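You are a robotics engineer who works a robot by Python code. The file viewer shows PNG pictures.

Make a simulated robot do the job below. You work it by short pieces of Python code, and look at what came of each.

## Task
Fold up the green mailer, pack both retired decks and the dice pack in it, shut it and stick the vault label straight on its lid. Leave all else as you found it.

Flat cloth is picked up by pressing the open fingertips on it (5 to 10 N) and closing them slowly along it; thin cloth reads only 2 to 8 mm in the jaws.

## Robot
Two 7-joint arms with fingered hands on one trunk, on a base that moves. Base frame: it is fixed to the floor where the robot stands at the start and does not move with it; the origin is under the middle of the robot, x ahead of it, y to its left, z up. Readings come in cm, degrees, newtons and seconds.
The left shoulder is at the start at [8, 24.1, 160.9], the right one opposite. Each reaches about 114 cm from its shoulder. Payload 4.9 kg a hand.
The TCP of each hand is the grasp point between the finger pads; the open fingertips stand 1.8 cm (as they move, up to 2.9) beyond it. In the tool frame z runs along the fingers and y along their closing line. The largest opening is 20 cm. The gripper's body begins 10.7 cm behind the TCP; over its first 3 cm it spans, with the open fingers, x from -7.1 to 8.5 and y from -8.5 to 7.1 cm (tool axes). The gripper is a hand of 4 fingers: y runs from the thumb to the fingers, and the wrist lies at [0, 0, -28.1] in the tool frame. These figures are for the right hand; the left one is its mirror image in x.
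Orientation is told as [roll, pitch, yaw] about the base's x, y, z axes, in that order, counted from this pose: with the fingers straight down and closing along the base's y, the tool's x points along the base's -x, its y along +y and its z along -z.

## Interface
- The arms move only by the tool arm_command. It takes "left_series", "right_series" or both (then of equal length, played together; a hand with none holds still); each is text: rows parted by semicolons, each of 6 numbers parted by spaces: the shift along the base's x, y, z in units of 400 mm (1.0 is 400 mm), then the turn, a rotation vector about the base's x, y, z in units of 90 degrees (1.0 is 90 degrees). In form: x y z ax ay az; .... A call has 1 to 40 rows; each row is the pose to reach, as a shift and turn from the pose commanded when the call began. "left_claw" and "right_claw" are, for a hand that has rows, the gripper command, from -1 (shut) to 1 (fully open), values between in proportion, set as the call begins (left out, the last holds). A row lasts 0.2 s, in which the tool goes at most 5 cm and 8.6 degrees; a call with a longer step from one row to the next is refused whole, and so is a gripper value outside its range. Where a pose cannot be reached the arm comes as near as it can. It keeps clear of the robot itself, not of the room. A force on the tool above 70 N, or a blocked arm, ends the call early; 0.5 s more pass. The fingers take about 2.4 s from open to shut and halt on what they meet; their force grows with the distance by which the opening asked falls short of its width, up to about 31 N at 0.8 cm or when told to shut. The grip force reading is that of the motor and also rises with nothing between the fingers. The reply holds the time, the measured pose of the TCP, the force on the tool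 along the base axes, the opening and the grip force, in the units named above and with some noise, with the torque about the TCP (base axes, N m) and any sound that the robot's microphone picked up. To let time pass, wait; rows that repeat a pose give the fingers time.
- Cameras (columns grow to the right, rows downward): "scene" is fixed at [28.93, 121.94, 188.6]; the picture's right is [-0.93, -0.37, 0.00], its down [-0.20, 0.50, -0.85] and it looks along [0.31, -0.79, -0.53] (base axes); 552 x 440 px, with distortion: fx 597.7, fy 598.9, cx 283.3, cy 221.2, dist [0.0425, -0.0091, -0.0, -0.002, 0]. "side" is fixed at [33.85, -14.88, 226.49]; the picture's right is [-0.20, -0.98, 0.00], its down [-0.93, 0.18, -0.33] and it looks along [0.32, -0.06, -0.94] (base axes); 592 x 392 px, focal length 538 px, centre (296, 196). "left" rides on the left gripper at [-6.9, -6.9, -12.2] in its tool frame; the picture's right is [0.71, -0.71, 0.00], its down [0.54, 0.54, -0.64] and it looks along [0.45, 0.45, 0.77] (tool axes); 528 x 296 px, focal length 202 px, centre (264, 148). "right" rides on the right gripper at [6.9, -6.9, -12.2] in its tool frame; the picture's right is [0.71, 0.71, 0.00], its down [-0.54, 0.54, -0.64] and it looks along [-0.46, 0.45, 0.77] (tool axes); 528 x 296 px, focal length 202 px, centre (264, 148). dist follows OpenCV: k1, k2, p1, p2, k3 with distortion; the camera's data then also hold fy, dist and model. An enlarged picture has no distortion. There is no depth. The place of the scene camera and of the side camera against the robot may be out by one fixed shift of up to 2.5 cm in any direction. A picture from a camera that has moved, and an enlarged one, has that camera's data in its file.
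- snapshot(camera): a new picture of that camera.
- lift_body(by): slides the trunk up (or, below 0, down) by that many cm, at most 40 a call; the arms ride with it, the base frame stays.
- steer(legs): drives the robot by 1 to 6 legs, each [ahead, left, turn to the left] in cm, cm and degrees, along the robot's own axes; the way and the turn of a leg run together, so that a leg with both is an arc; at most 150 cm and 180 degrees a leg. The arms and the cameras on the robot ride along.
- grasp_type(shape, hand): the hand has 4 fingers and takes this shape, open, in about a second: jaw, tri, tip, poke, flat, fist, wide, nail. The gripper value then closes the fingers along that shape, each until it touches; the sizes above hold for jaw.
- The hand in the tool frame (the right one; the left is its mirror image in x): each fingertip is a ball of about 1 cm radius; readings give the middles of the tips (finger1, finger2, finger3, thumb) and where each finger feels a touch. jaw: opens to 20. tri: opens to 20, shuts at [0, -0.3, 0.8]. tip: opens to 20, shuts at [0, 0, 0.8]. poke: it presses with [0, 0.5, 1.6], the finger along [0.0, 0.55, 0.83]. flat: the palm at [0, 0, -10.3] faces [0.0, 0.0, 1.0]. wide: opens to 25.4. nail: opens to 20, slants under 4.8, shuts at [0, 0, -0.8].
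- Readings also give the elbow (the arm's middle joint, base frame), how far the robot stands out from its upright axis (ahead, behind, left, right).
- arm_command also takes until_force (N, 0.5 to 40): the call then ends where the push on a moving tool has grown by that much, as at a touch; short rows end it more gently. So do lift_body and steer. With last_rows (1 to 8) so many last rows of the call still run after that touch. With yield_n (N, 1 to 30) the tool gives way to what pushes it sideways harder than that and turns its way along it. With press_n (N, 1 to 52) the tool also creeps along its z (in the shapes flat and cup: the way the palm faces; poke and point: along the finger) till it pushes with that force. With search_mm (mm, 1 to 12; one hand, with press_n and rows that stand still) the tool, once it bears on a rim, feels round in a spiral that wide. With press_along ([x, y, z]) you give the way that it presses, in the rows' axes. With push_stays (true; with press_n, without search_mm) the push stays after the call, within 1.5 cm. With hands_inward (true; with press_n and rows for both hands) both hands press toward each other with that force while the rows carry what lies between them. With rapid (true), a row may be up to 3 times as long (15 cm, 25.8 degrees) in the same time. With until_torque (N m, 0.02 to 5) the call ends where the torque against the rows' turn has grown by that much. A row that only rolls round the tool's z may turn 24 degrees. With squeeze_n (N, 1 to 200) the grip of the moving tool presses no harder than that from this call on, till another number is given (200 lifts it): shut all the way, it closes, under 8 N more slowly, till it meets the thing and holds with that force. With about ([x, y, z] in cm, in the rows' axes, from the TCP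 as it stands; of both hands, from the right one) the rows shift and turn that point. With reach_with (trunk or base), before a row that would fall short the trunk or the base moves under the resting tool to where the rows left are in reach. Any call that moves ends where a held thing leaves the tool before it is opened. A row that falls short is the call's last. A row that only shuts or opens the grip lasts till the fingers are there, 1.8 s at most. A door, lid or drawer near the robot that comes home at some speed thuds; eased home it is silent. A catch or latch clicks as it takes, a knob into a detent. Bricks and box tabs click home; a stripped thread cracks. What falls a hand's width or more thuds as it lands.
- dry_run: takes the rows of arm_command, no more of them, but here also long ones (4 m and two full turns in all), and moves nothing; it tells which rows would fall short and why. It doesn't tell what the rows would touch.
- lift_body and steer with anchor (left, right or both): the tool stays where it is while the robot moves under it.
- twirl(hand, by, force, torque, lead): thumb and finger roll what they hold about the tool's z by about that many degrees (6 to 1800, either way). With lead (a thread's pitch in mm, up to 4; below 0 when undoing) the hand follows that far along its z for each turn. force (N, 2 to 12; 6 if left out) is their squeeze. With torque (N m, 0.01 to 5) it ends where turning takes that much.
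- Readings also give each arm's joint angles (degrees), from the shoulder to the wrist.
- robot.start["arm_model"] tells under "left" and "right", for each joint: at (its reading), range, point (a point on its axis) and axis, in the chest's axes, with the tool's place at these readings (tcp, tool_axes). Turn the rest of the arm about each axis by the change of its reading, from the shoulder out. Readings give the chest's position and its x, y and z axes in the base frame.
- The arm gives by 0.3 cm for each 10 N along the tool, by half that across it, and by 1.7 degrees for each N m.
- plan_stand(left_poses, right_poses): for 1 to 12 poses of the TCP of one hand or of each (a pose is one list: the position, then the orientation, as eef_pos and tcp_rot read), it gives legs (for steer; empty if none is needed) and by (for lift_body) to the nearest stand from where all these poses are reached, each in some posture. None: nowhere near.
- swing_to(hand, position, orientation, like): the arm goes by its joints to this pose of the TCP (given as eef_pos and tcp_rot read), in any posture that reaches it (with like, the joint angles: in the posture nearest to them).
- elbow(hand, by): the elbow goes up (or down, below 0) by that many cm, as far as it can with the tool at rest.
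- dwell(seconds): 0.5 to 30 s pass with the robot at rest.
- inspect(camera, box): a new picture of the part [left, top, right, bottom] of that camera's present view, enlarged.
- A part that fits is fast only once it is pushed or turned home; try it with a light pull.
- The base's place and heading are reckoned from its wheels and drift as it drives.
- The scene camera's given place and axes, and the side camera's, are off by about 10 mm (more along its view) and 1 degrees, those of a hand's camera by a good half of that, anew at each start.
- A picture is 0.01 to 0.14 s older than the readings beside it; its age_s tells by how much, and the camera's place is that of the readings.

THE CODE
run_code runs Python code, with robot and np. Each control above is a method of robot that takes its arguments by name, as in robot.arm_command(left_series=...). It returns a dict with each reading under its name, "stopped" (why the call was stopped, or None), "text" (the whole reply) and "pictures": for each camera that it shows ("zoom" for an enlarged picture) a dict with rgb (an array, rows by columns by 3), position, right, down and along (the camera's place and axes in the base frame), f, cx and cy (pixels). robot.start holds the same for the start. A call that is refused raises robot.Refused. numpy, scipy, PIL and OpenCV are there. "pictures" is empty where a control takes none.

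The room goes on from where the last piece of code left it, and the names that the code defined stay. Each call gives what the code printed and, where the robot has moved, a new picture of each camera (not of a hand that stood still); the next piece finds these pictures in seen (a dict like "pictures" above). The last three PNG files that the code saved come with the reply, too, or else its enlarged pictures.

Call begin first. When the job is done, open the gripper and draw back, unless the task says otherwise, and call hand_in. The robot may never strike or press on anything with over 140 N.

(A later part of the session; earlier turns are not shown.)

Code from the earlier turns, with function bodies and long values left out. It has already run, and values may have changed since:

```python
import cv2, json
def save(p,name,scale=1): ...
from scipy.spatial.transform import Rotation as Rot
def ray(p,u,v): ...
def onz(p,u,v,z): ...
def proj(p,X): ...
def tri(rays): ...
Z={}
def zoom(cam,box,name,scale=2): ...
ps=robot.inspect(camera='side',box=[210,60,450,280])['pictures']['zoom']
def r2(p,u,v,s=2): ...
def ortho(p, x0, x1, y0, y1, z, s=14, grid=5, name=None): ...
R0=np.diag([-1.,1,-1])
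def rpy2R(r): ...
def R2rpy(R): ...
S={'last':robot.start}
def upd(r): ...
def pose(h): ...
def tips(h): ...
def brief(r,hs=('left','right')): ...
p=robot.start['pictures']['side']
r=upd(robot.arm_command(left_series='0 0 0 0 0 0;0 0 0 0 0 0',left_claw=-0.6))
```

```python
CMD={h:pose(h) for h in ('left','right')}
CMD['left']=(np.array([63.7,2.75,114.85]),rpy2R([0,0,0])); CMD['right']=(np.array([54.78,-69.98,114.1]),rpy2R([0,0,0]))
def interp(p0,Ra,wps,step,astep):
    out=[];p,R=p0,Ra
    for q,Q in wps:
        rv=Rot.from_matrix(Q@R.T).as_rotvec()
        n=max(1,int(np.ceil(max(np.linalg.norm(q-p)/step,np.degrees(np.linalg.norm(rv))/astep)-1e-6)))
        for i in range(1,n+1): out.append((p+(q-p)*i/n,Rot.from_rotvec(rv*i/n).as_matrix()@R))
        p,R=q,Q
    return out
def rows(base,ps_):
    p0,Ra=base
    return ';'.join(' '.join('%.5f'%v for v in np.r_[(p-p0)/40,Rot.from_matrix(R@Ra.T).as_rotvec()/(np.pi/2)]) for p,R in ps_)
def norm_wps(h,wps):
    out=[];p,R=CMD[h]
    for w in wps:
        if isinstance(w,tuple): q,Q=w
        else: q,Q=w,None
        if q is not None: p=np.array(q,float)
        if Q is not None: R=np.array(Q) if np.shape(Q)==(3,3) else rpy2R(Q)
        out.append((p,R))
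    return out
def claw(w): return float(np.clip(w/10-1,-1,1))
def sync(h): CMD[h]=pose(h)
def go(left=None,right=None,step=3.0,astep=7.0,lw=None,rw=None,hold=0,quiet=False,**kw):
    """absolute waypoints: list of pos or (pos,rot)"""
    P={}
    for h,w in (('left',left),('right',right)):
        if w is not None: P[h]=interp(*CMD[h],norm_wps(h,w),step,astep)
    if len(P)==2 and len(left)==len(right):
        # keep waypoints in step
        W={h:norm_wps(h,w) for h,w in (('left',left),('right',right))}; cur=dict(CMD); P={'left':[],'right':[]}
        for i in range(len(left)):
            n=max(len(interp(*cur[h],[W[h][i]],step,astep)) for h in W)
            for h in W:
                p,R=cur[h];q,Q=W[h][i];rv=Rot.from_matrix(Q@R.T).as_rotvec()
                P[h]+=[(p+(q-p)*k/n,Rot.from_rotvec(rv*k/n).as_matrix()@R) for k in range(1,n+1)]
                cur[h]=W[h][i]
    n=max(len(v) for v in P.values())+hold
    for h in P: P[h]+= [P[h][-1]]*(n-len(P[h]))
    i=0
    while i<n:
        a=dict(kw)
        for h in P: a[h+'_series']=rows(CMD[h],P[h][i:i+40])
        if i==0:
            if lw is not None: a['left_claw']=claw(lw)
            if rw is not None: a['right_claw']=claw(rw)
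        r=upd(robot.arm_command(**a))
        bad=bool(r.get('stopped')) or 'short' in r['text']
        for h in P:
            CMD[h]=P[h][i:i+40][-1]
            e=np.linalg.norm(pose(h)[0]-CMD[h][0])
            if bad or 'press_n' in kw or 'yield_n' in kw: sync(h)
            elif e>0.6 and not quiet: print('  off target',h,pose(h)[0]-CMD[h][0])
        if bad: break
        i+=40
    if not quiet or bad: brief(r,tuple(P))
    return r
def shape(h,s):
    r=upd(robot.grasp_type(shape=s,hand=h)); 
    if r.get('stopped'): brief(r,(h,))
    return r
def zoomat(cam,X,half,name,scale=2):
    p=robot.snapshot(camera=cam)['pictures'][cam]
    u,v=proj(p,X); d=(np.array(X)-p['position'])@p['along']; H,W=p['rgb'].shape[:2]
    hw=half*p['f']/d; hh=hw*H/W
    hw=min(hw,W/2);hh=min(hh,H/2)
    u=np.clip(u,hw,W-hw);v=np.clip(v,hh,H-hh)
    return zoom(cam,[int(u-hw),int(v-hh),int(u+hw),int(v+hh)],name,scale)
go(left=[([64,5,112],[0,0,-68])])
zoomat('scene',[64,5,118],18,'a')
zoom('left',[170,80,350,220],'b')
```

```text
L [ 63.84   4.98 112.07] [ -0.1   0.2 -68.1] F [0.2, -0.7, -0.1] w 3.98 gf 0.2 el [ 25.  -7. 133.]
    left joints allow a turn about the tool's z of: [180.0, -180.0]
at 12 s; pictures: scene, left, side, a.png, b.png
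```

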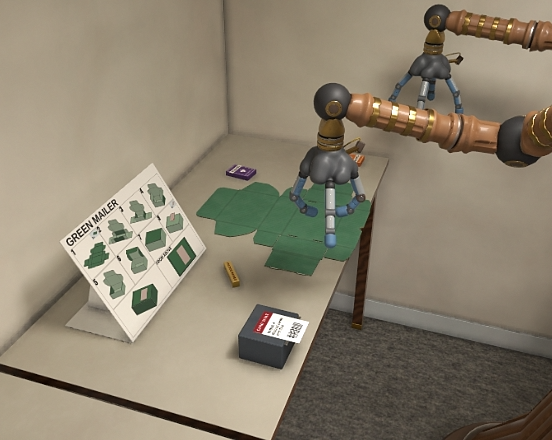

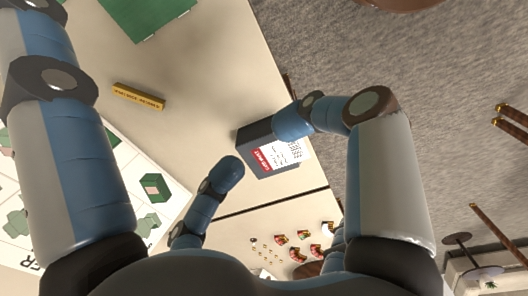

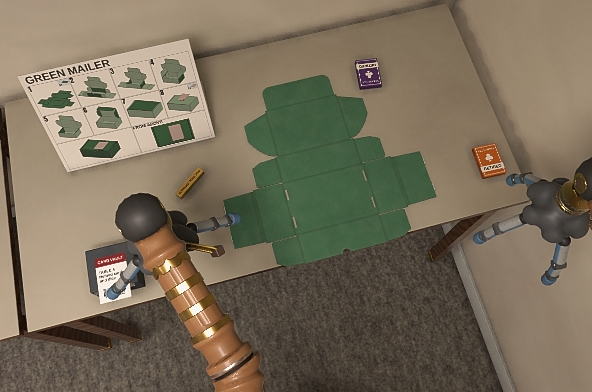

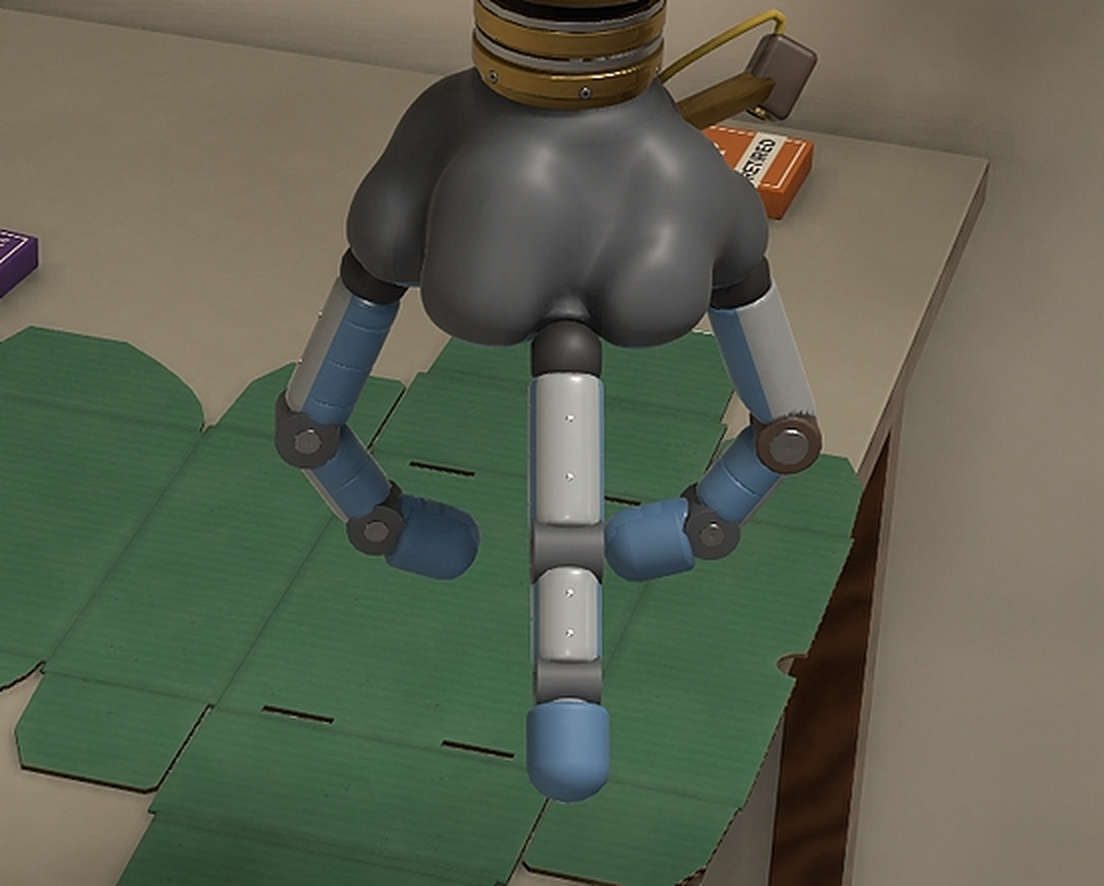

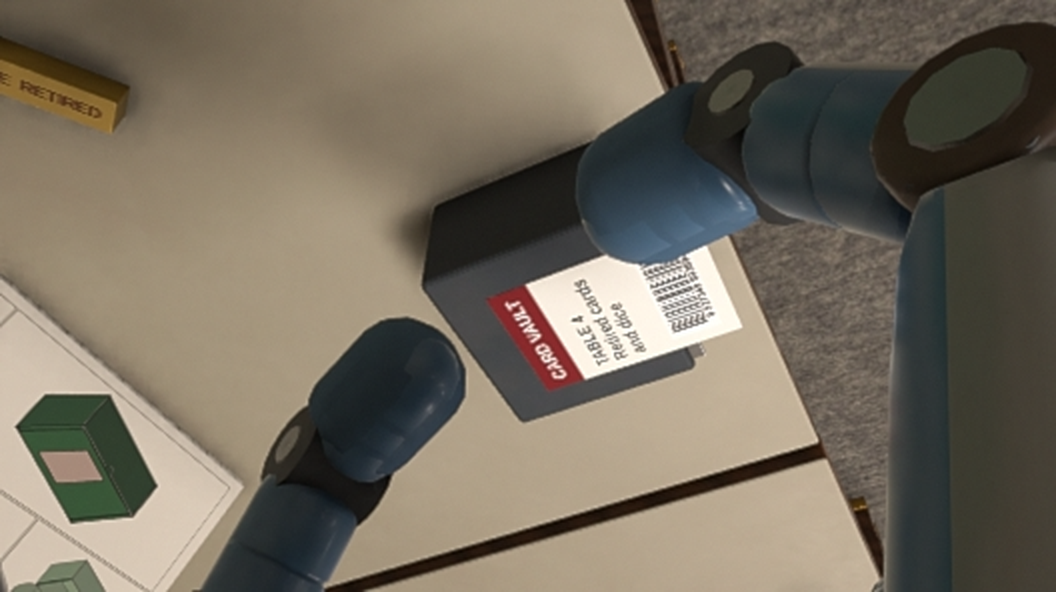

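```python
ims=[]
for s,w in [('poke',None),('flat',None),('fist',None),('tri',0),('tip',0),('jaw',0),('jaw',8),('wide',20),('nail',0)]:
    r=shape('left',s)
    if w is not None: r=go(left=[(None,None)],lw=w,hold=2,quiet=True)
    print(s,w,r['left_gripper_width'],r['left_fingertips'])
    p=zoomat('scene',[64,5,119],19,'tmp',1)
    im=p['rgb'].copy(); cv2.putText(im,'%s %s'%(s,w),(5,25),0,.8,(255,255,255),2); ims.append(im)
import os; os.remove('tmp.png')
save(np.vstack([np.hstack(ims[i:i+3]) for i in (0,3,6)]),'a.png')
```

```text
poke None 0.0 [[-3.14, -0.01, -3.71], [0.0, 3.2, -3.56], [3.32, -0.04, -3.69], [-0.03, 0.32, 0.72]]
flat None 0.0 [[-3.41, 0.52, 1.92], [0.13, 3.37, 1.89], [3.32, 0.38, 1.82], [0.04, 2.35, -0.74]]
fist None 0.0 [[1.37, 0.9, -3.43], [0.03, -0.18, -0.78], [-1.12, -0.79, -2.27], [0.05, 1.5, -5.2]]
tri 0 3.98 [[-2.81, 0.04, 0.77], [0.03, 3.12, 0.82], [2.57, -0.09, 0.77], [-0.01, -3.14, 0.79]]
tip 0 4.16 [[-14.45, 0.01, -1.24], [0.01, 2.83, 0.78], [14.31, 0.04, -1.11], [0.01, -3.24, 0.85]]
jaw 0 4.42 [[-3.09, -0.01, 0.88], [0.01, 3.33, 0.88], [2.86, 0.02, 0.76], [0.03, -3.28, 0.86]]
jaw 8 7.93 [[-4.91, -0.02, 0.84], [0.0, 4.92, 0.78], [4.9, -0.03, 0.78], [-0.06, -4.99, 0.81]]
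wide 20 25.31 [[-13.7, -0.09, -0.95], [-0.11, 13.78, -0.95], [13.72, 0.04, -0.9], [-0.02, -13.62, -1.25]]
nail 0 4.2 [[-14.59, -0.07, -1.32], [-0.02, 2.65, -0.73], [14.6, -0.05, -1.29], [0.02, -3.2, -0.76]]
at 47 s; pictures: scene, side, a.png
```

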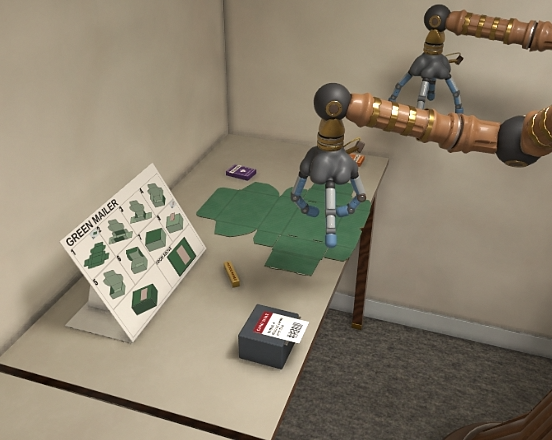

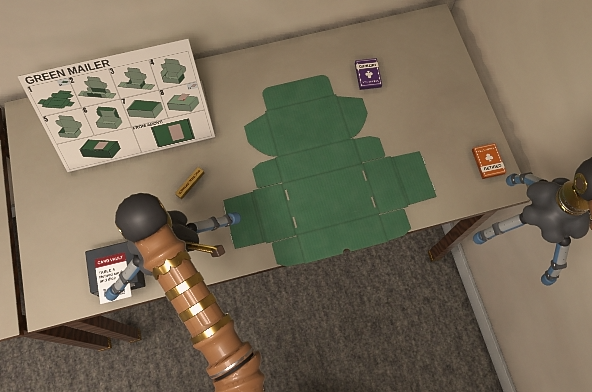

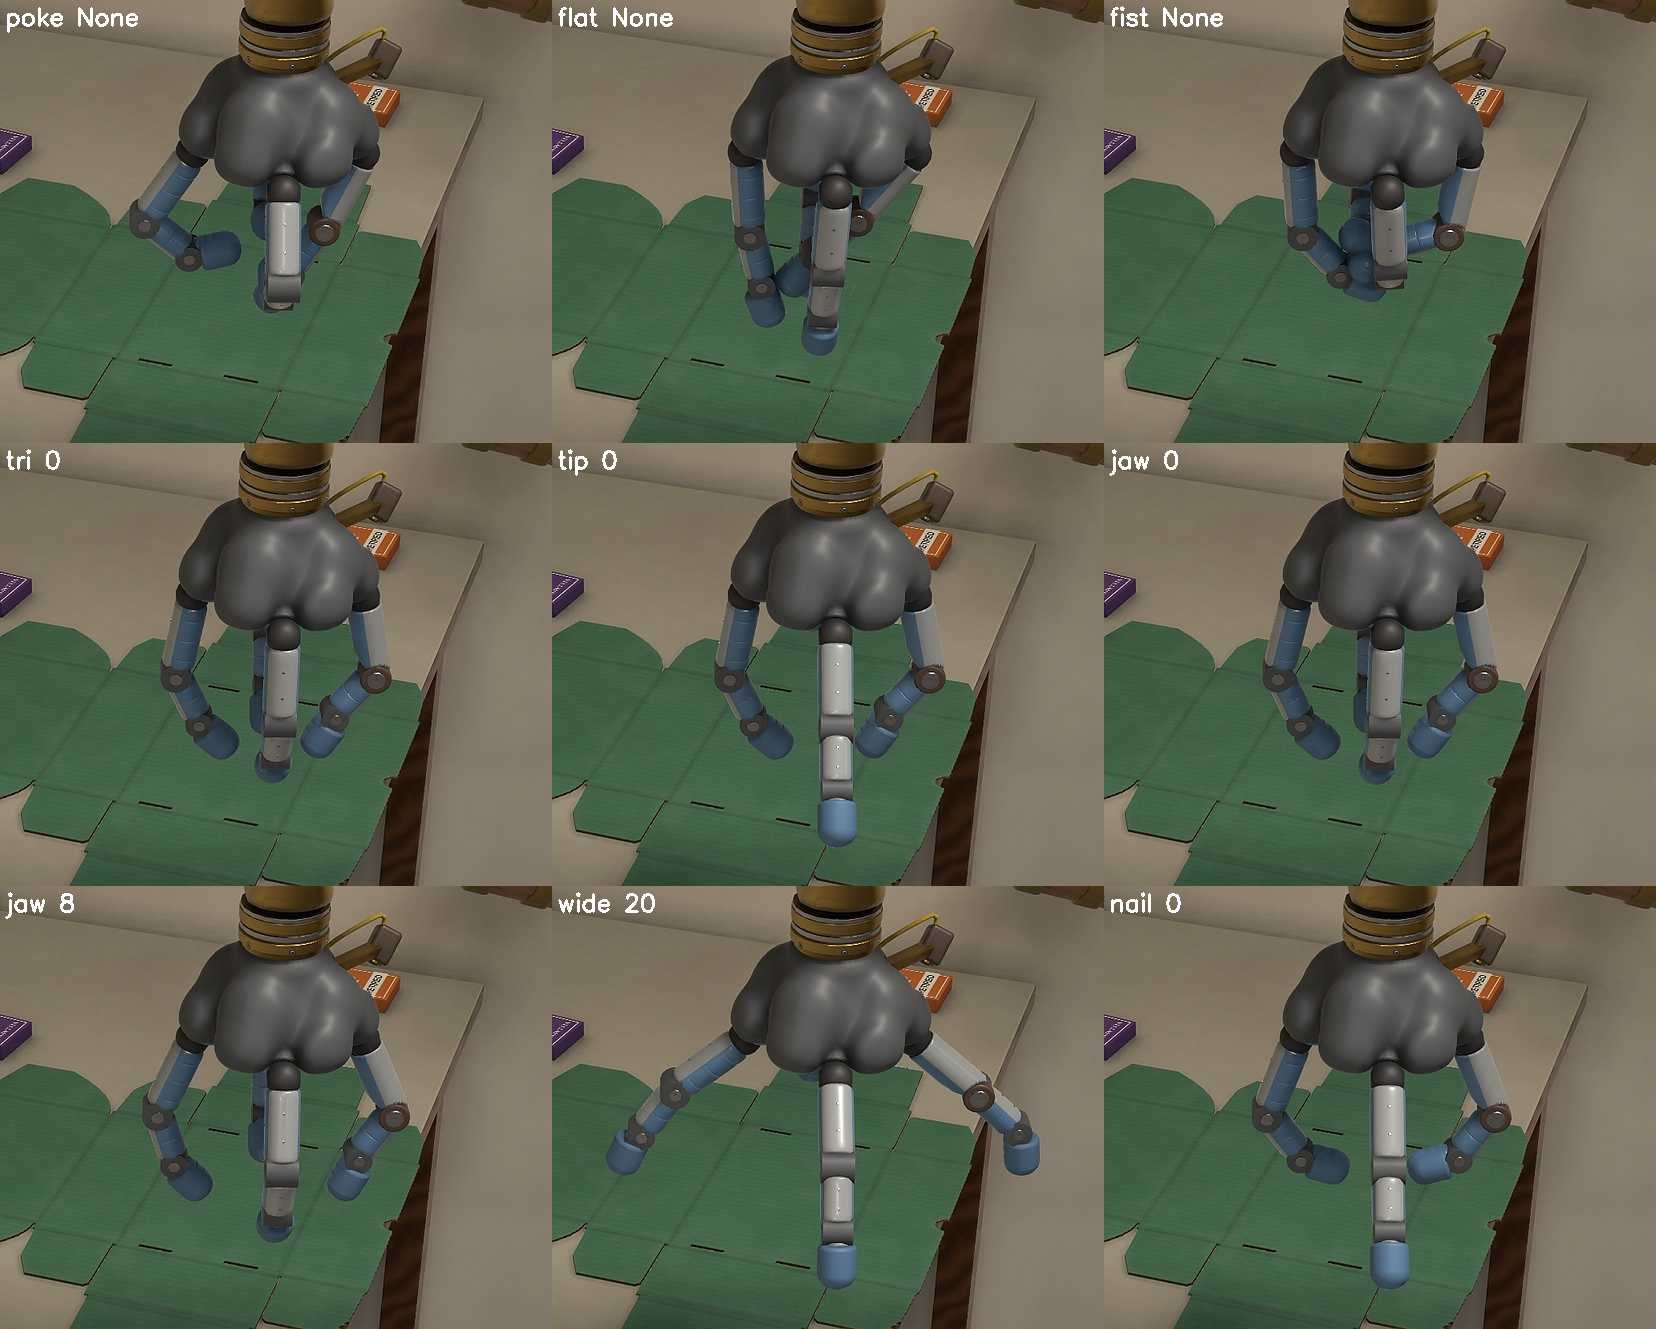

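```python
shape('left','jaw')
go(left=[([55,22,118],[0,0,0])],right=[([55,-40,118],[0,0,0])],step=4)
r=upd(robot.steer(legs=[[16,-14,0]])); print(r['text'])
sync('left');sync('right')
```

```text
L [ 54.89  21.9  118.29] [-0.1  0.   0. ] F [0.4, -0.2, 0.6] w 19.89 gf 0.0 el [ 30. -11. 142.]
R [ 54.91 -39.7  117.91] [0.1 0.  0. ] F [0.3, 0.5, 0.7] w 19.96 gf 0.1 el [ 20. -62. 141.]
    left joints allow a turn about the tool's z of: [210.0, -150.0] | right joints allow a turn about the tool's z of: [230.0, -130.0]
t: 54.9
left_eef_pos: [70.94, 7.97, 118.15]
left_tcp_rot: [0.0, 0.0, -0.1]
left_ft_force: [0.5, -0.3, 0.3]
left_torque: [0.0, 0.04, -0.01]
left_gripper_width: 19.89
left_finger_force: 0.1
left_shape: jaw
left_fingertips: [[-11.0, -0.02, 0.78], [0.0, 11.02, 0.77], [11.03, -0.01, 0.8], [0.0, -11.02, 0.83]]
left_joint angles: [-64.1, 65.6, 95.7, 122.8, -66.1, -98.5, 31.7]
left_elbow: [45.39, -24.68, 142.23]
right_eef_pos: [70.93, -53.83, 117.92]
right_tcp_rot: [0.2, 0.1, 0.0]
right_ft_force: [0.2, 0.3, 0.0]
right_torque: [0.02, 0.0, 0.0]
right_gripper_width: 19.96
right_finger_force: 0.0
right_shape: jaw
right_fingertips: [[10.87, 0.03, 0.9], [-0.01, 10.94, 0.72], [-10.91, -0.02, 0.84], [0.02, -11.0, 0.73]]
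right_joint angles: [78.2, 63.3, -92.6, 118.7, 65.0, -100.3, -51.1]
right_elbow: [35.91, -76.13, 140.65]
trunk travel left (down, up): [-62.7, 21.3]
robot x, y, heading: [15.71, -13.87, 0.2]
stands out: [67.0, 30.0, 34.0, 72.0]
chest position: [16.55, -14.54, 160.89]
chest axes: [[1.0, -0.0002, -0.0046], [0.0002, 1.0, 0.0034], [0.0046, -0.0034, 1.0]]
at 55 s; pictures: scene, right, left, side
```

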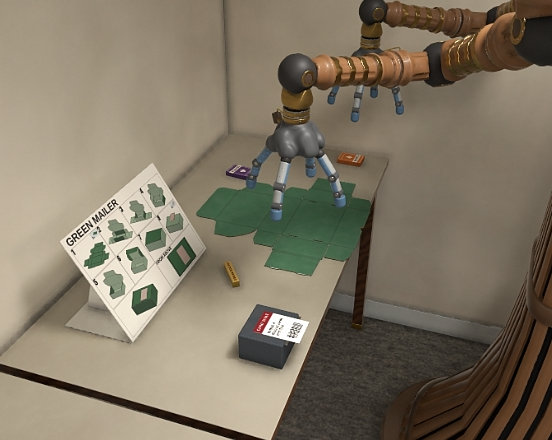

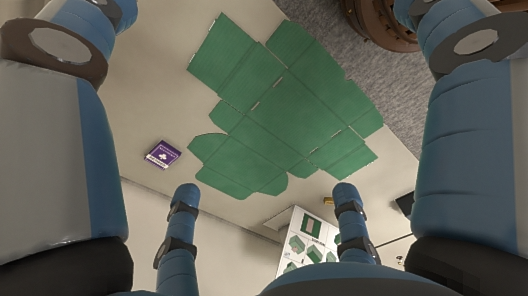

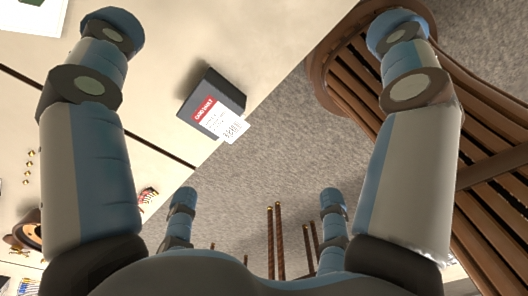

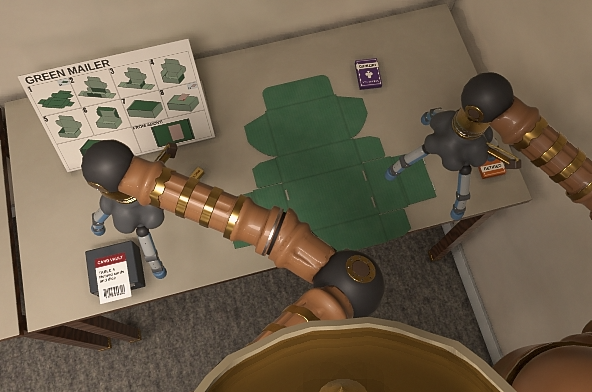

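```python
from scipy.optimize import least_squares
AM=robot.start['arm_model']
def chest():
    r=S['last']; return np.array(r['chest position'],float),np.array(r['chest axes'],float).T
def fk(h,q,ch=None):
    m=AM[h]; R=np.eye(3); t=np.zeros(3); pts=[]
    for i in range(7):
        a=np.array(m['axis'][i]);a=a/np.linalg.norm(a);c=np.array(m['point'][i])
        pts.append(R@c+t)
        Ri=Rot.from_rotvec(a*np.radians(q[i]-m['at'][i])).as_matrix()
        t=R@(c-Ri@c)+t; R=R@Ri
    cp,cR=ch or chest()
    return cR@(R@np.array(m['tcp'])+t)+cp, cR@R@np.array(m['tool_axes']).T, np.array(pts)@cR.T+cp
def ik(h,p,R,q0,ch=None,w=0.01):
    lo,hi=np.array(AM[h]['range']).T; q0=np.clip(np.array(q0,float),lo+1.01,hi-1.01)
    def f(q):
        P,Q,_=fk(h,q,ch); return np.r_[P-p,Rot.from_matrix(Q@R.T).as_rotvec()*30,(q-q0)*w]
    s=least_squares(f,q0,bounds=(lo+1,hi-1)); return s.x,np.linalg.norm(s.fun[:6]),fk(h,s.x,ch)[2][3]
for h in ('left','right'):
    P,Q,pts=fk(h,S['last'][h+'_joint angles']); print(P,R2rpy(Q),pts[3])
for yaw in (0,45,90,135,180,-45,-90):
    print(yaw,ik('left',np.array([72,5,122.]),rpy2R([0,0,yaw]),[60,60,-85,110,60,-100,0],w=0.003))
```

```text
[ 70.39   8.09 118.39] [-0.09 -0.17 -0.21] [ 45.39 -24.74 142.  ]
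[ 70.44 -53.7  118.19] [ 0.02 -0.08 -0.11] [ 36.16 -76.43 140.56]
0 (array([  52.53,   53.95,  -81.48,  121.32,   61.12, -114.  ,  149.72]), np.float64(0.004187717377030054), array([ 49.45,  36.44, 135.1 ]))
45 (array([  59.06,   39.12,  -75.87,  121.46,   48.07, -114.  ,  171.  ]), np.float64(7.198135941357339), array([ 42.32,  32.77, 126.87]))
90 (array([  53.24,   73.84,  -94.78,  121.31,   73.68,  -94.29, -111.86]), np.float64(0.002722294988164535), array([ 52.95,  41.79, 148.14]))
135 (array([ 53.5 ,  70.01, -92.38, 121.3 ,  71.55, -98.21, -68.11]), np.float64(0.001587306405469998), array([ 52.28,  41.2 , 145.47]))
180 (array([  53.58,   65.12,  -89.26,  121.31,   68.68, -103.13,  -24.93]), np.float64(0.0005188502384963992), array([ 51.42,  40.14, 142.15]))
-45 (array([  52.54,   53.96,  -81.49,  121.32,   61.13, -114.  ,  104.72]), np.float64(0.0029310958897379416), array([ 49.44,  36.44, 135.1 ]))
-90 (array([  52.55,   53.96,  -81.48,  121.32,   61.13, -114.  ,   59.72]), np.float64(0.00167650724390753), array([ 49.44,  36.45, 135.1 ]))
at 55 s; pictures: none, as the robot has not moved
```

```python
go(left=[[70,8,126]])
q,e,el=ik('left',np.array([70,8,126.]),rpy2R([0,0,-150]),[60,65,-90,120,68,-100,0],w=0.003);print(q,e,el)
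r=upd(robot.swing_to(hand='left',position=[70,8,126],orientation=[0,0,-150],like=[float(x) for x in q])); brief(r); print(r['left_joint angles']); sync('left')
```

```text
L [ 69.8    8.   126.11] [-0.1 -0.1  0. ] F [0.7, 0.6, -0.1] w 19.89 gf 0.1 el [ 47. -26. 150.]
    left joints allow a turn about the tool's z of: [200.0, -140.0]
[  57.3    67.88  -86.7   125.73   73.46 -105.25    5.56] 0.0002705095072518387 [ 49.79  42.9  144.35]
Traceback (most recent call last):
  File "code11", line 4, in <module>
    r=upd(robot.swing_to(hand='left',position=[70,8,126],orientation=[0,0,-150],like=[float(x) for x in q])); brief(r); print(r['left_joint angles']); sync('left')
          ~~~~~~~~~~~~~~^^^^^^^^^^^^^^^^^^^^^^^^^^^^^^^^^^^^^^^^^^^^^^^^^^^^^^^^^^^^^^^^^^^^^^^^^^^^^^^^^^^
Refused: it found no way there; nothing moved
at 57 s; pictures: scene, left, side
```

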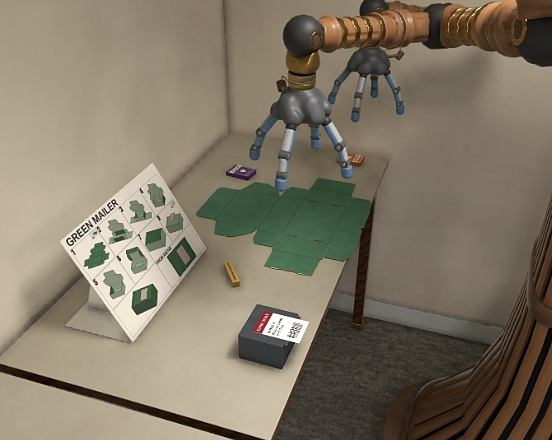

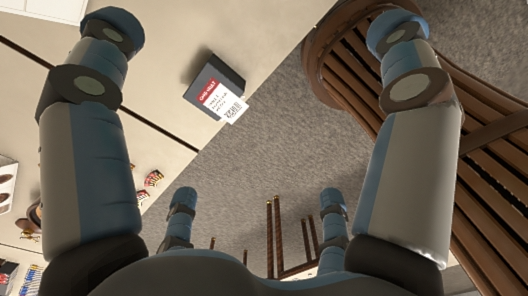

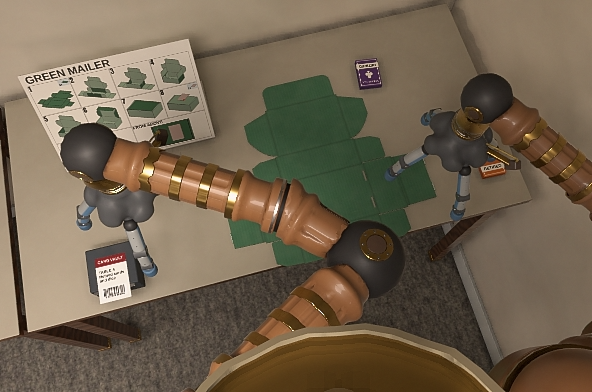

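```python
r=go(left=[([92,10,135],[0,-70,0])]); print(r['left_joint angles'])
p,R=CMD['left']
for like in ([0,20,0,110,0,-60,80],[50,55,-80,115,60,-70,100]):
    q,e,el=ik('left',p,R,like,w=0.003);print(q,e,el)
    try:
        r=upd(robot.swing_to(hand='left',position=list(p),orientation=list(R2rpy(R)),like=[float(x) for x in q])); brief(r,('left',)); print(r['left_joint angles'])
    except robot.Refused as ex: print(ex); break
```

```text
L [ 91.73   9.88 135.17] [  0.4 -69.8  -0.4] F [1.1, -0.1, -0.5] w 19.89 gf 0.0 el [ 44. -25. 142.]
    left joints allow a turn about the tool's z of: [250.0, -230.0]
[-66.8, 65.6, 101.7, 130.0, 1.4, -68.6, 16.4]
[ -0.96   8.19   0.69 128.65  -0.32 -66.81  90.14] 0.00048290523345212644 [ 34.35  10.11 117.33]
L [ 91.95  10.14 135.03] [  0.9 -69.9  -0.5] F [0.0, 0.7, -0.5] w 19.89 gf 0.1 el [ 44. -25. 141.]
[-66.6, 64.2, 101.2, 129.4, 1.6, -68.3, 17.7]
[ 65.71  26.32 -78.22 128.65  -0.99 -67.2  118.29] 0.0024967056769578996 [ 36.04  27.34 121.24]
L [ 91.96  10.1  135.02] [  0.5 -69.9  -0.5] F [-0.5, 0.8, -0.4] w 19.89 gf 0.0 el [ 43. -25. 140.]
[-66.8, 63.3, 100.7, 129.4, 1.5, -68.3, 18.9]
at 61 s; pictures: scene, left, side
```

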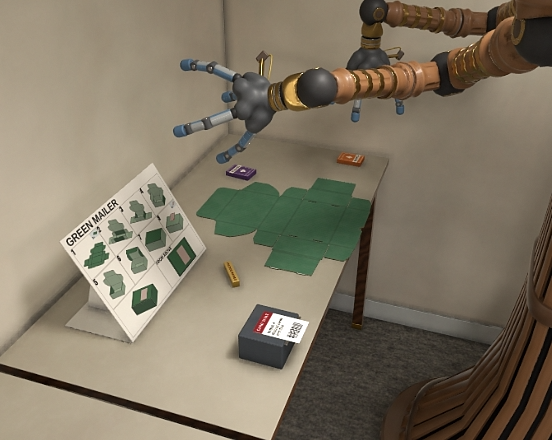

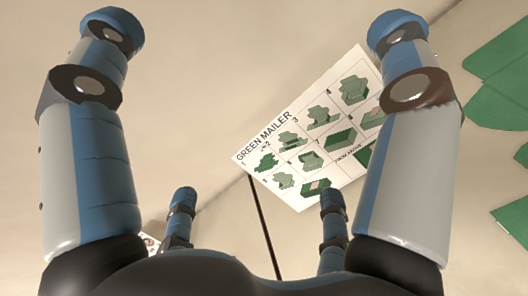

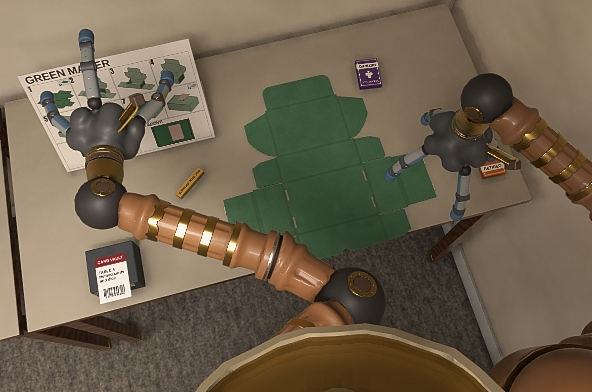

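```python
r=go(left=[([98,22,138],[0,-70,0])]); print(r['left_joint angles'])
r=upd(robot.elbow(hand='left',by=-30)); brief(r,('left',)); print(r['left_joint angles'])
```

```text
L [ 98.06  22.17 137.95] [  0.7 -70.   -0.5] F [0.3, 0.1, -0.8] w 19.89 gf 0.1 el [ 55. -16. 141.]
    left joints allow a turn about the tool's z of: [250.0, -230.0]
[-45.3, 63.4, 91.0, 119.6, 0.4, -77.5, 17.6]
L [ 97.97  22.17 137.95] [  0.7 -69.9  -0.4] F [-0.5, -0.3, -0.8] w 19.89 gf 0.1 el [ 43.   9. 120.]
    left hand out of reach, approached as far as the arm can: row 1
[-9.0, 20.3, 27.1, 119.6, 12.8, -71.0, 71.2]
at 66 s; pictures: scene, left, side
```

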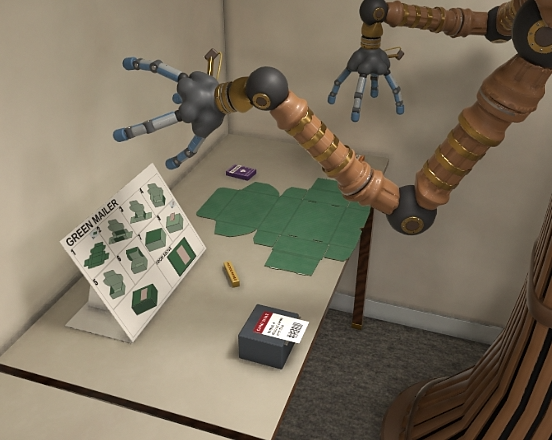

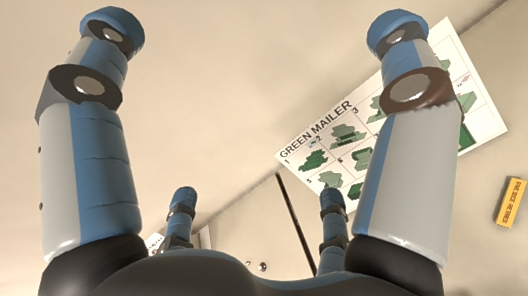

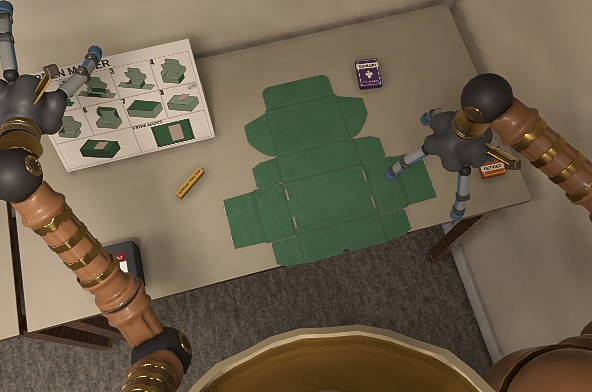

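```python
p,R=np.array([88,5,132.]),rpy2R([0,-45,0]); R=R@Rot.from_euler('z',60,degrees=True).as_matrix()
q,e,el=ik('left',p,R,[50,55,-80,115,40,-80,60],w=0.003);print(q,e,el)
try:
    r=upd(robot.swing_to(hand='left',position=list(p),orientation=list(R2rpy(R)),like=[float(x) for x in q])); brief(r,('left',)); print(r['left_joint angles']); sync('left')
except robot.Refused as ex: print(ex)
```

```text
[ 52.98  50.   -79.12 127.48  21.72 -94.34  80.01] 0.0009190620451424142 [ 47.98  35.78 132.68]
L [ 88.     4.91 132.06] [ 40.6 -20.9 -67.7] F [-0.9, -0.4, 0.1] w 19.89 gf 0.1 el [ 50.  41. 142.]
[55.7, 64.4, -88.7, 128.5, 28.6, -87.7, 94.2]
at 72 s; pictures: scene, left, side
```

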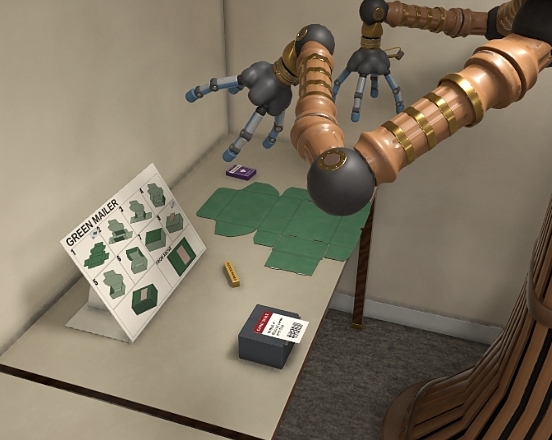

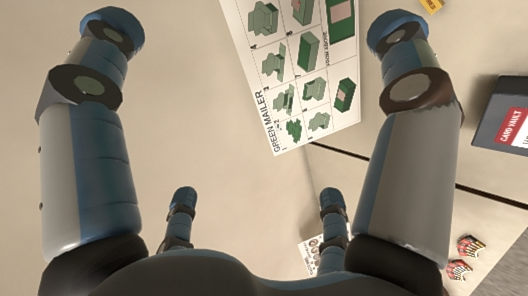

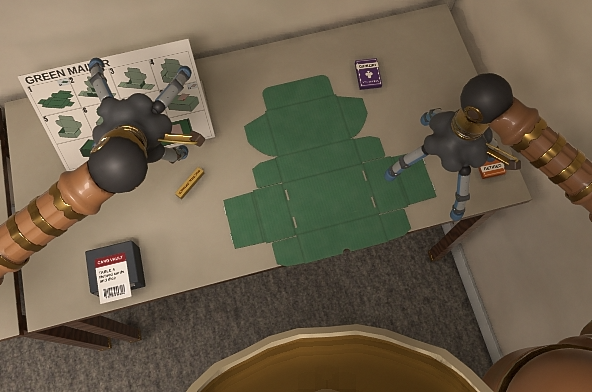

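```python
CAL={'left':[],'right':[]}
def grab(h):
    r=upd(robot.dwell(seconds=0.5))
    p=robot.snapshot(camera=h)['pictures'][h]; p=dict(p); p['tool']=pose(h); return p
go(left=[([78,15,122],[0,0,-150])],right=[([66,-62,118],[0,0,0])],quiet=True)
SIDE0=[robot.inspect(camera='side',box=b)['pictures']['zoom'] for b in ([210,60,450,280],[215,160,335,275],[330,130,445,260],[238,68,375,180])]
SCENE0=[robot.inspect(camera='scene',box=[185,150,385,290])['pictures']['zoom']]
for P,rp in [([72,-52,110],[0,0,0]),([92,-50,112],[0,0,60]),([70,-28,110],[0,0,-60]),([78,-45,122],[0,0,20]),([80,-38,102],[0,0,-10]),([88,-38,112],[15,-15,100])]:
    r=go(right=[(P,rp)],quiet=True); CAL['right'].append(grab('right')); print(r['right_elbow'])
go(right=[([66,-62,118],[0,0,0])],quiet=True)
for P,rp in [([72,-14,110],[0,0,-180]),([90,-18,118],[0,0,-240]),([70,-30,110],[0,0,-130]),([78,-20,122],[0,0,-190]),([78,-26,102],[0,0,-170]),([76,-30,114],[-15,-15,-100])]:
    r=go(left=[(P,rp)],quiet=True); CAL['left'].append(grab('left')); print(r['left_elbow'])
go(left=[([72,12,120],[0,0,-150])],quiet=True)
for h,n in (('left','a'),('right','b')): save(np.vstack([np.hstack([p['rgb'] for p in CAL[h][i:i+3]]) for i in (0,3)]),n+'.png')
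```

```text
[35.9, -73.69, 136.89]
[53.61, -67.54, 145.14]
[48.8, -63.35, 133.17]
[48.03, -74.43, 149.98]
[49.62, -66.24, 137.82]
[58.89, -61.86, 146.83]
[63.86, 25.96, 148.72]
[67.91, 16.9, 154.93]
[66.12, 10.94, 146.3]
[67.61, 20.29, 156.41]
[65.77, 11.61, 144.75]
[65.79, 13.1, 145.24]
at 123 s; pictures: scene, right, left, side, a.png, b.png
```

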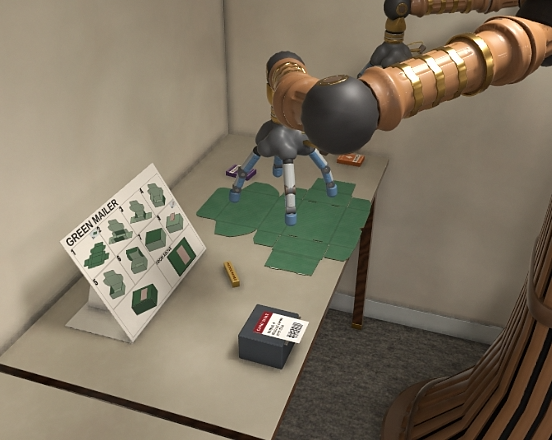

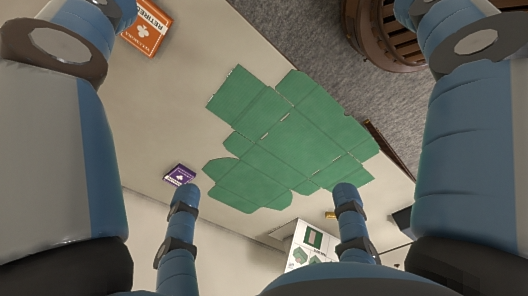

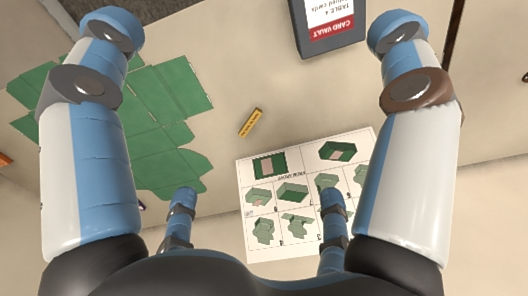

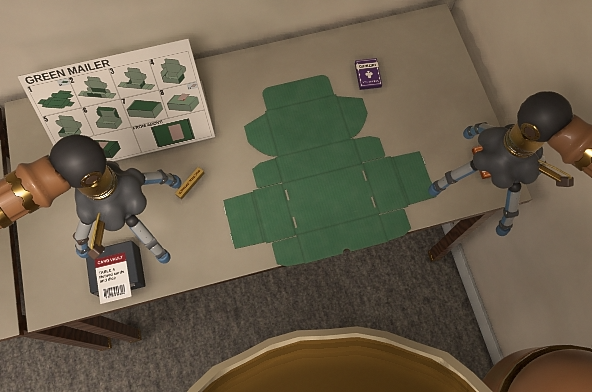

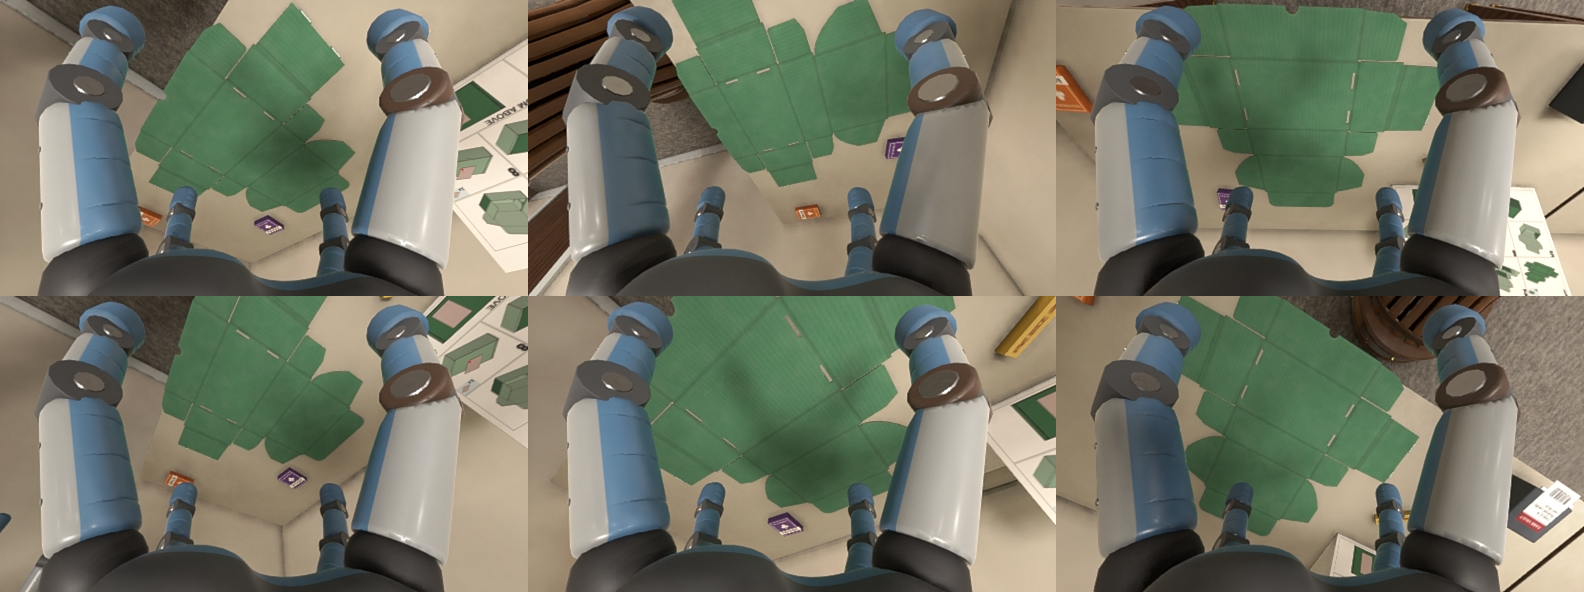

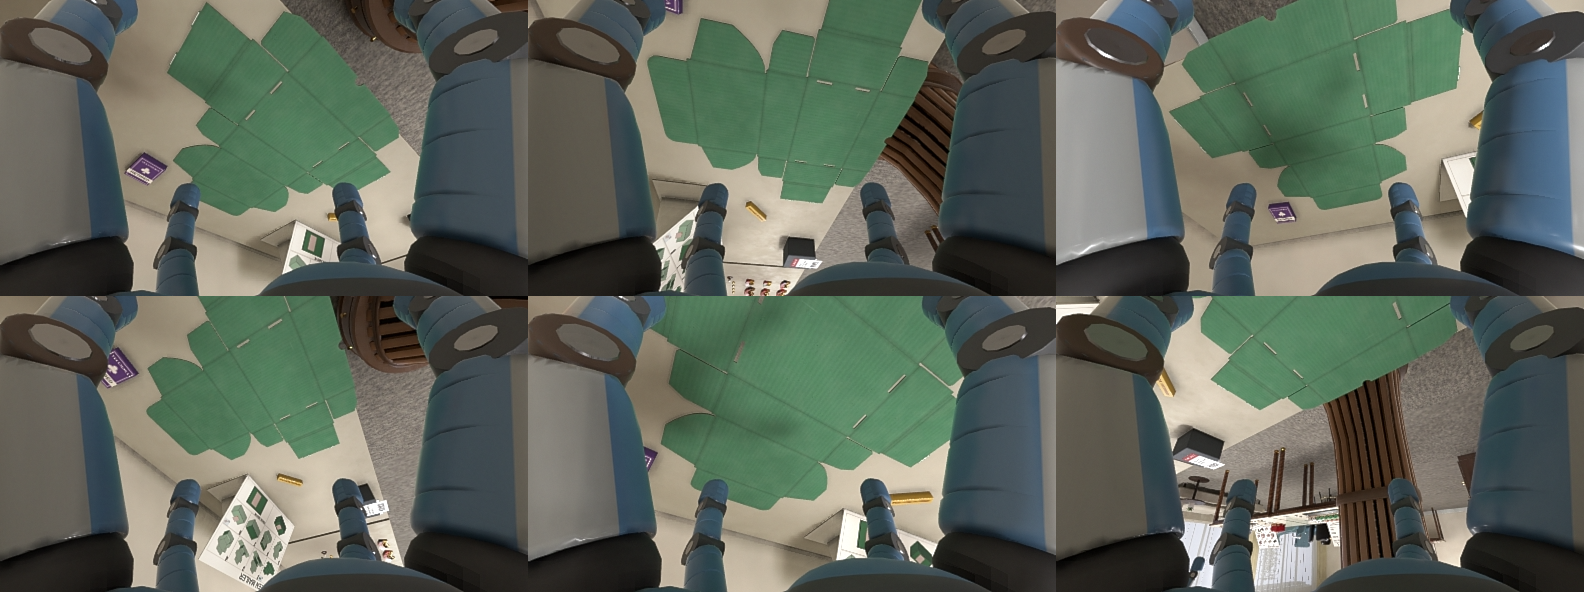

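```python
shape('right','poke')
def meanF(h,t=0.6):
    r=upd(robot.dwell(seconds=t)); return np.array(r[h+'_mean force'])
def touch(h,d,dist,f=2.0,step=0.2,quiet=True):
    p=CMD[h][0]+np.array(d,float)/np.linalg.norm(d)*dist
    r=go(**{h:[p]},step=step,until_force=f,quiet=quiet); return r
for xy in ([92,-60],[80,-45]):
    go(right=[([xy[0],xy[1],97],[0,0,0]),[xy[0],xy[1],89.5]],quiet=True)
    r=touch('right',[0,0,-1],5,f=2.5); print(r['text']); print(meanF('right'),tips('right')[3])
    go(right=[[xy[0],xy[1],97]],quiet=True)
```

```text
R [ 91.84 -59.97  85.98] [-0.1  0.1  0. ] F [0.1, 0.2, 0.0] w 0.0 gf 0.0 el [ 56. -57. 136.]
    right_touch: [-, -, -, [-0.21, -0.16, 2.05]] | right joints allow a turn about the tool's z of: [260.0, -80.0] | stopped in row 20 (right hand): the force on the tool changed by as much as was asked; the commanded pose now lies on the row's line, as far along as the tool got
   STOPPED: stopped in row 20 (right hand): the force on the tool changed by as much as was asked; the commanded pose now lies on the row's line, as far along as the tool got
t: 132.4
left_eef_pos: [71.96, 12.18, 119.56]
left_tcp_rot: [0.0, 0.1, -150.3]
left_ft_force: [0.1, -0.5, -0.3]
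left_torque: [-0.01, -0.03, 0.01]
left_gripper_width: 19.89
left_finger_force: 0.1
left_shape: jaw
left_fingertips: [[-11.0, -0.02, 0.78], [0.0, 11.02, 0.77], [11.03, -0.01, 0.8], [0.0, -11.02, 0.83]]
left_joint angles: [60.2, 83.7, -103.9, 121.8, 76.9, -81.5, 3.0]
left_elbow: [49.48, 46.65, 154.97]
right_eef_pos: [91.84, -59.97, 85.98]
right_tcp_rot: [-0.1, 0.1, 0.0]
right_ft_force: [0.1, 0.2, 0.0]
right_torque: [0.02, -0.02, 0.01]
right_gripper_width: 0.0
right_finger_force: 0.0
right_shape: poke
right_fingertips: [[3.38, 0.02, -3.92], [-0.02, 3.51, -3.91], [-3.33, -0.04, -3.75], [-0.05, -0.06, 0.79]]
right_touch: [-, -, -, [-0.21, -0.16, 2.05]]
right_joint angles: [36.6, 56.1, -92.6, 32.3, 72.0, -60.4, -88.6]
right_elbow: [55.89, -56.8, 135.68]
right joints allow a turn about the tool's z of: [260.0, -80.0]
trunk travel left (down, up): [-62.7, 21.3]
robot x, y, heading: [15.69, -13.85, 0.2]
stands out: [86.9, 30.0, 68.2, 55.4]
chest position: [16.58, -13.91, 160.87]
chest axes: [[1.0, -0.0001, -0.0048], [0.0001, 1.0, -0.0001], [0.0048, 0.0001, 1.0]]
stopped in row 20 (right hand): the force on the tool changed by as much as was asked; the commanded pose now lies on the row's line, as far along as the tool got
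[-0.03 -0.11  0.66] [ 91.89 -60.03  85.19]
R [ 79.9  -44.97  86.26] [-0.2  0.1  0. ] F [0.5, 0.0, 0.8] w 0.0 gf 0.1 el [ 47. -64. 132.]
    right joints allow a turn about the tool's z of: [260.0, -130.0] | stopped in row 18 (right hand): the force on the tool changed by as much as was asked; the commanded pose now lies on the row's line, as far along as the tool got
   STOPPED: stopped in row 18 (right hand): the force on the tool changed by as much as was asked; the commanded pose now lies on the row's line, as far along as the tool got
t: 140.8
left_eef_pos: [72.02, 12.21, 119.71]
left_tcp_rot: [0.0, 0.1, -150.3]
left_ft_force: [-0.2, 0.5, 0.2]
left_torque: [0.02, 0.02, -0.01]
left_gripper_width: 19.89
left_finger_force: 0.0
left_shape: jaw
left_fingertips: [[-11.0, -0.02, 0.78], [0.0, 11.02, 0.77], [11.03, -0.01, 0.8], [0.0, -11.02, 0.83]]
left_joint angles: [60.1, 83.7, -103.8, 121.7, 77.0, -81.6, 3.0]
left_elbow: [49.67, 46.65, 154.88]
right_eef_pos: [79.9, -44.97, 86.26]
right_tcp_rot: [-0.2, 0.1, 0.0]
right_ft_force: [0.5, 0.0, 0.8]
right_torque: [0.01, -0.03, -0.01]
right_gripper_width: 0.0
right_finger_force: 0.1
right_shape: poke
right_fingertips: [[3.38, 0.02, -3.92], [-0.02, 3.51, -3.91], [-3.33, -0.04, -3.75], [-0.05, -0.06, 0.79]]
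right_joint angles: [54.7, 51.6, -107.1, 76.5, 53.5, -68.3, -54.9]
right_elbow: [46.9, -63.57, 132.03]
right joints allow a turn about the tool's z of: [260.0, -130.0]
trunk travel left (down, up): [-62.6, 21.4]
robot x, y, heading: [15.69, -13.85, 0.2]
stands out: [74.9, 30.0, 68.2, 58.7]
chest position: [16.46, -13.83, 160.86]
chest axes: [[1.0, -0.0001, -0.0043], [0.0001, 1.0, -0.0002], [0.0043, 0.0002, 1.0]]
stopped in row 18 (right hand): the force on the tool changed by as much as was asked; the commanded pose now lies on the row's line, as far along as the tool got
[-0.09  0.24  0.02] [ 79.95 -45.04  85.47]
at 143 s; pictures: scene, right, side
```

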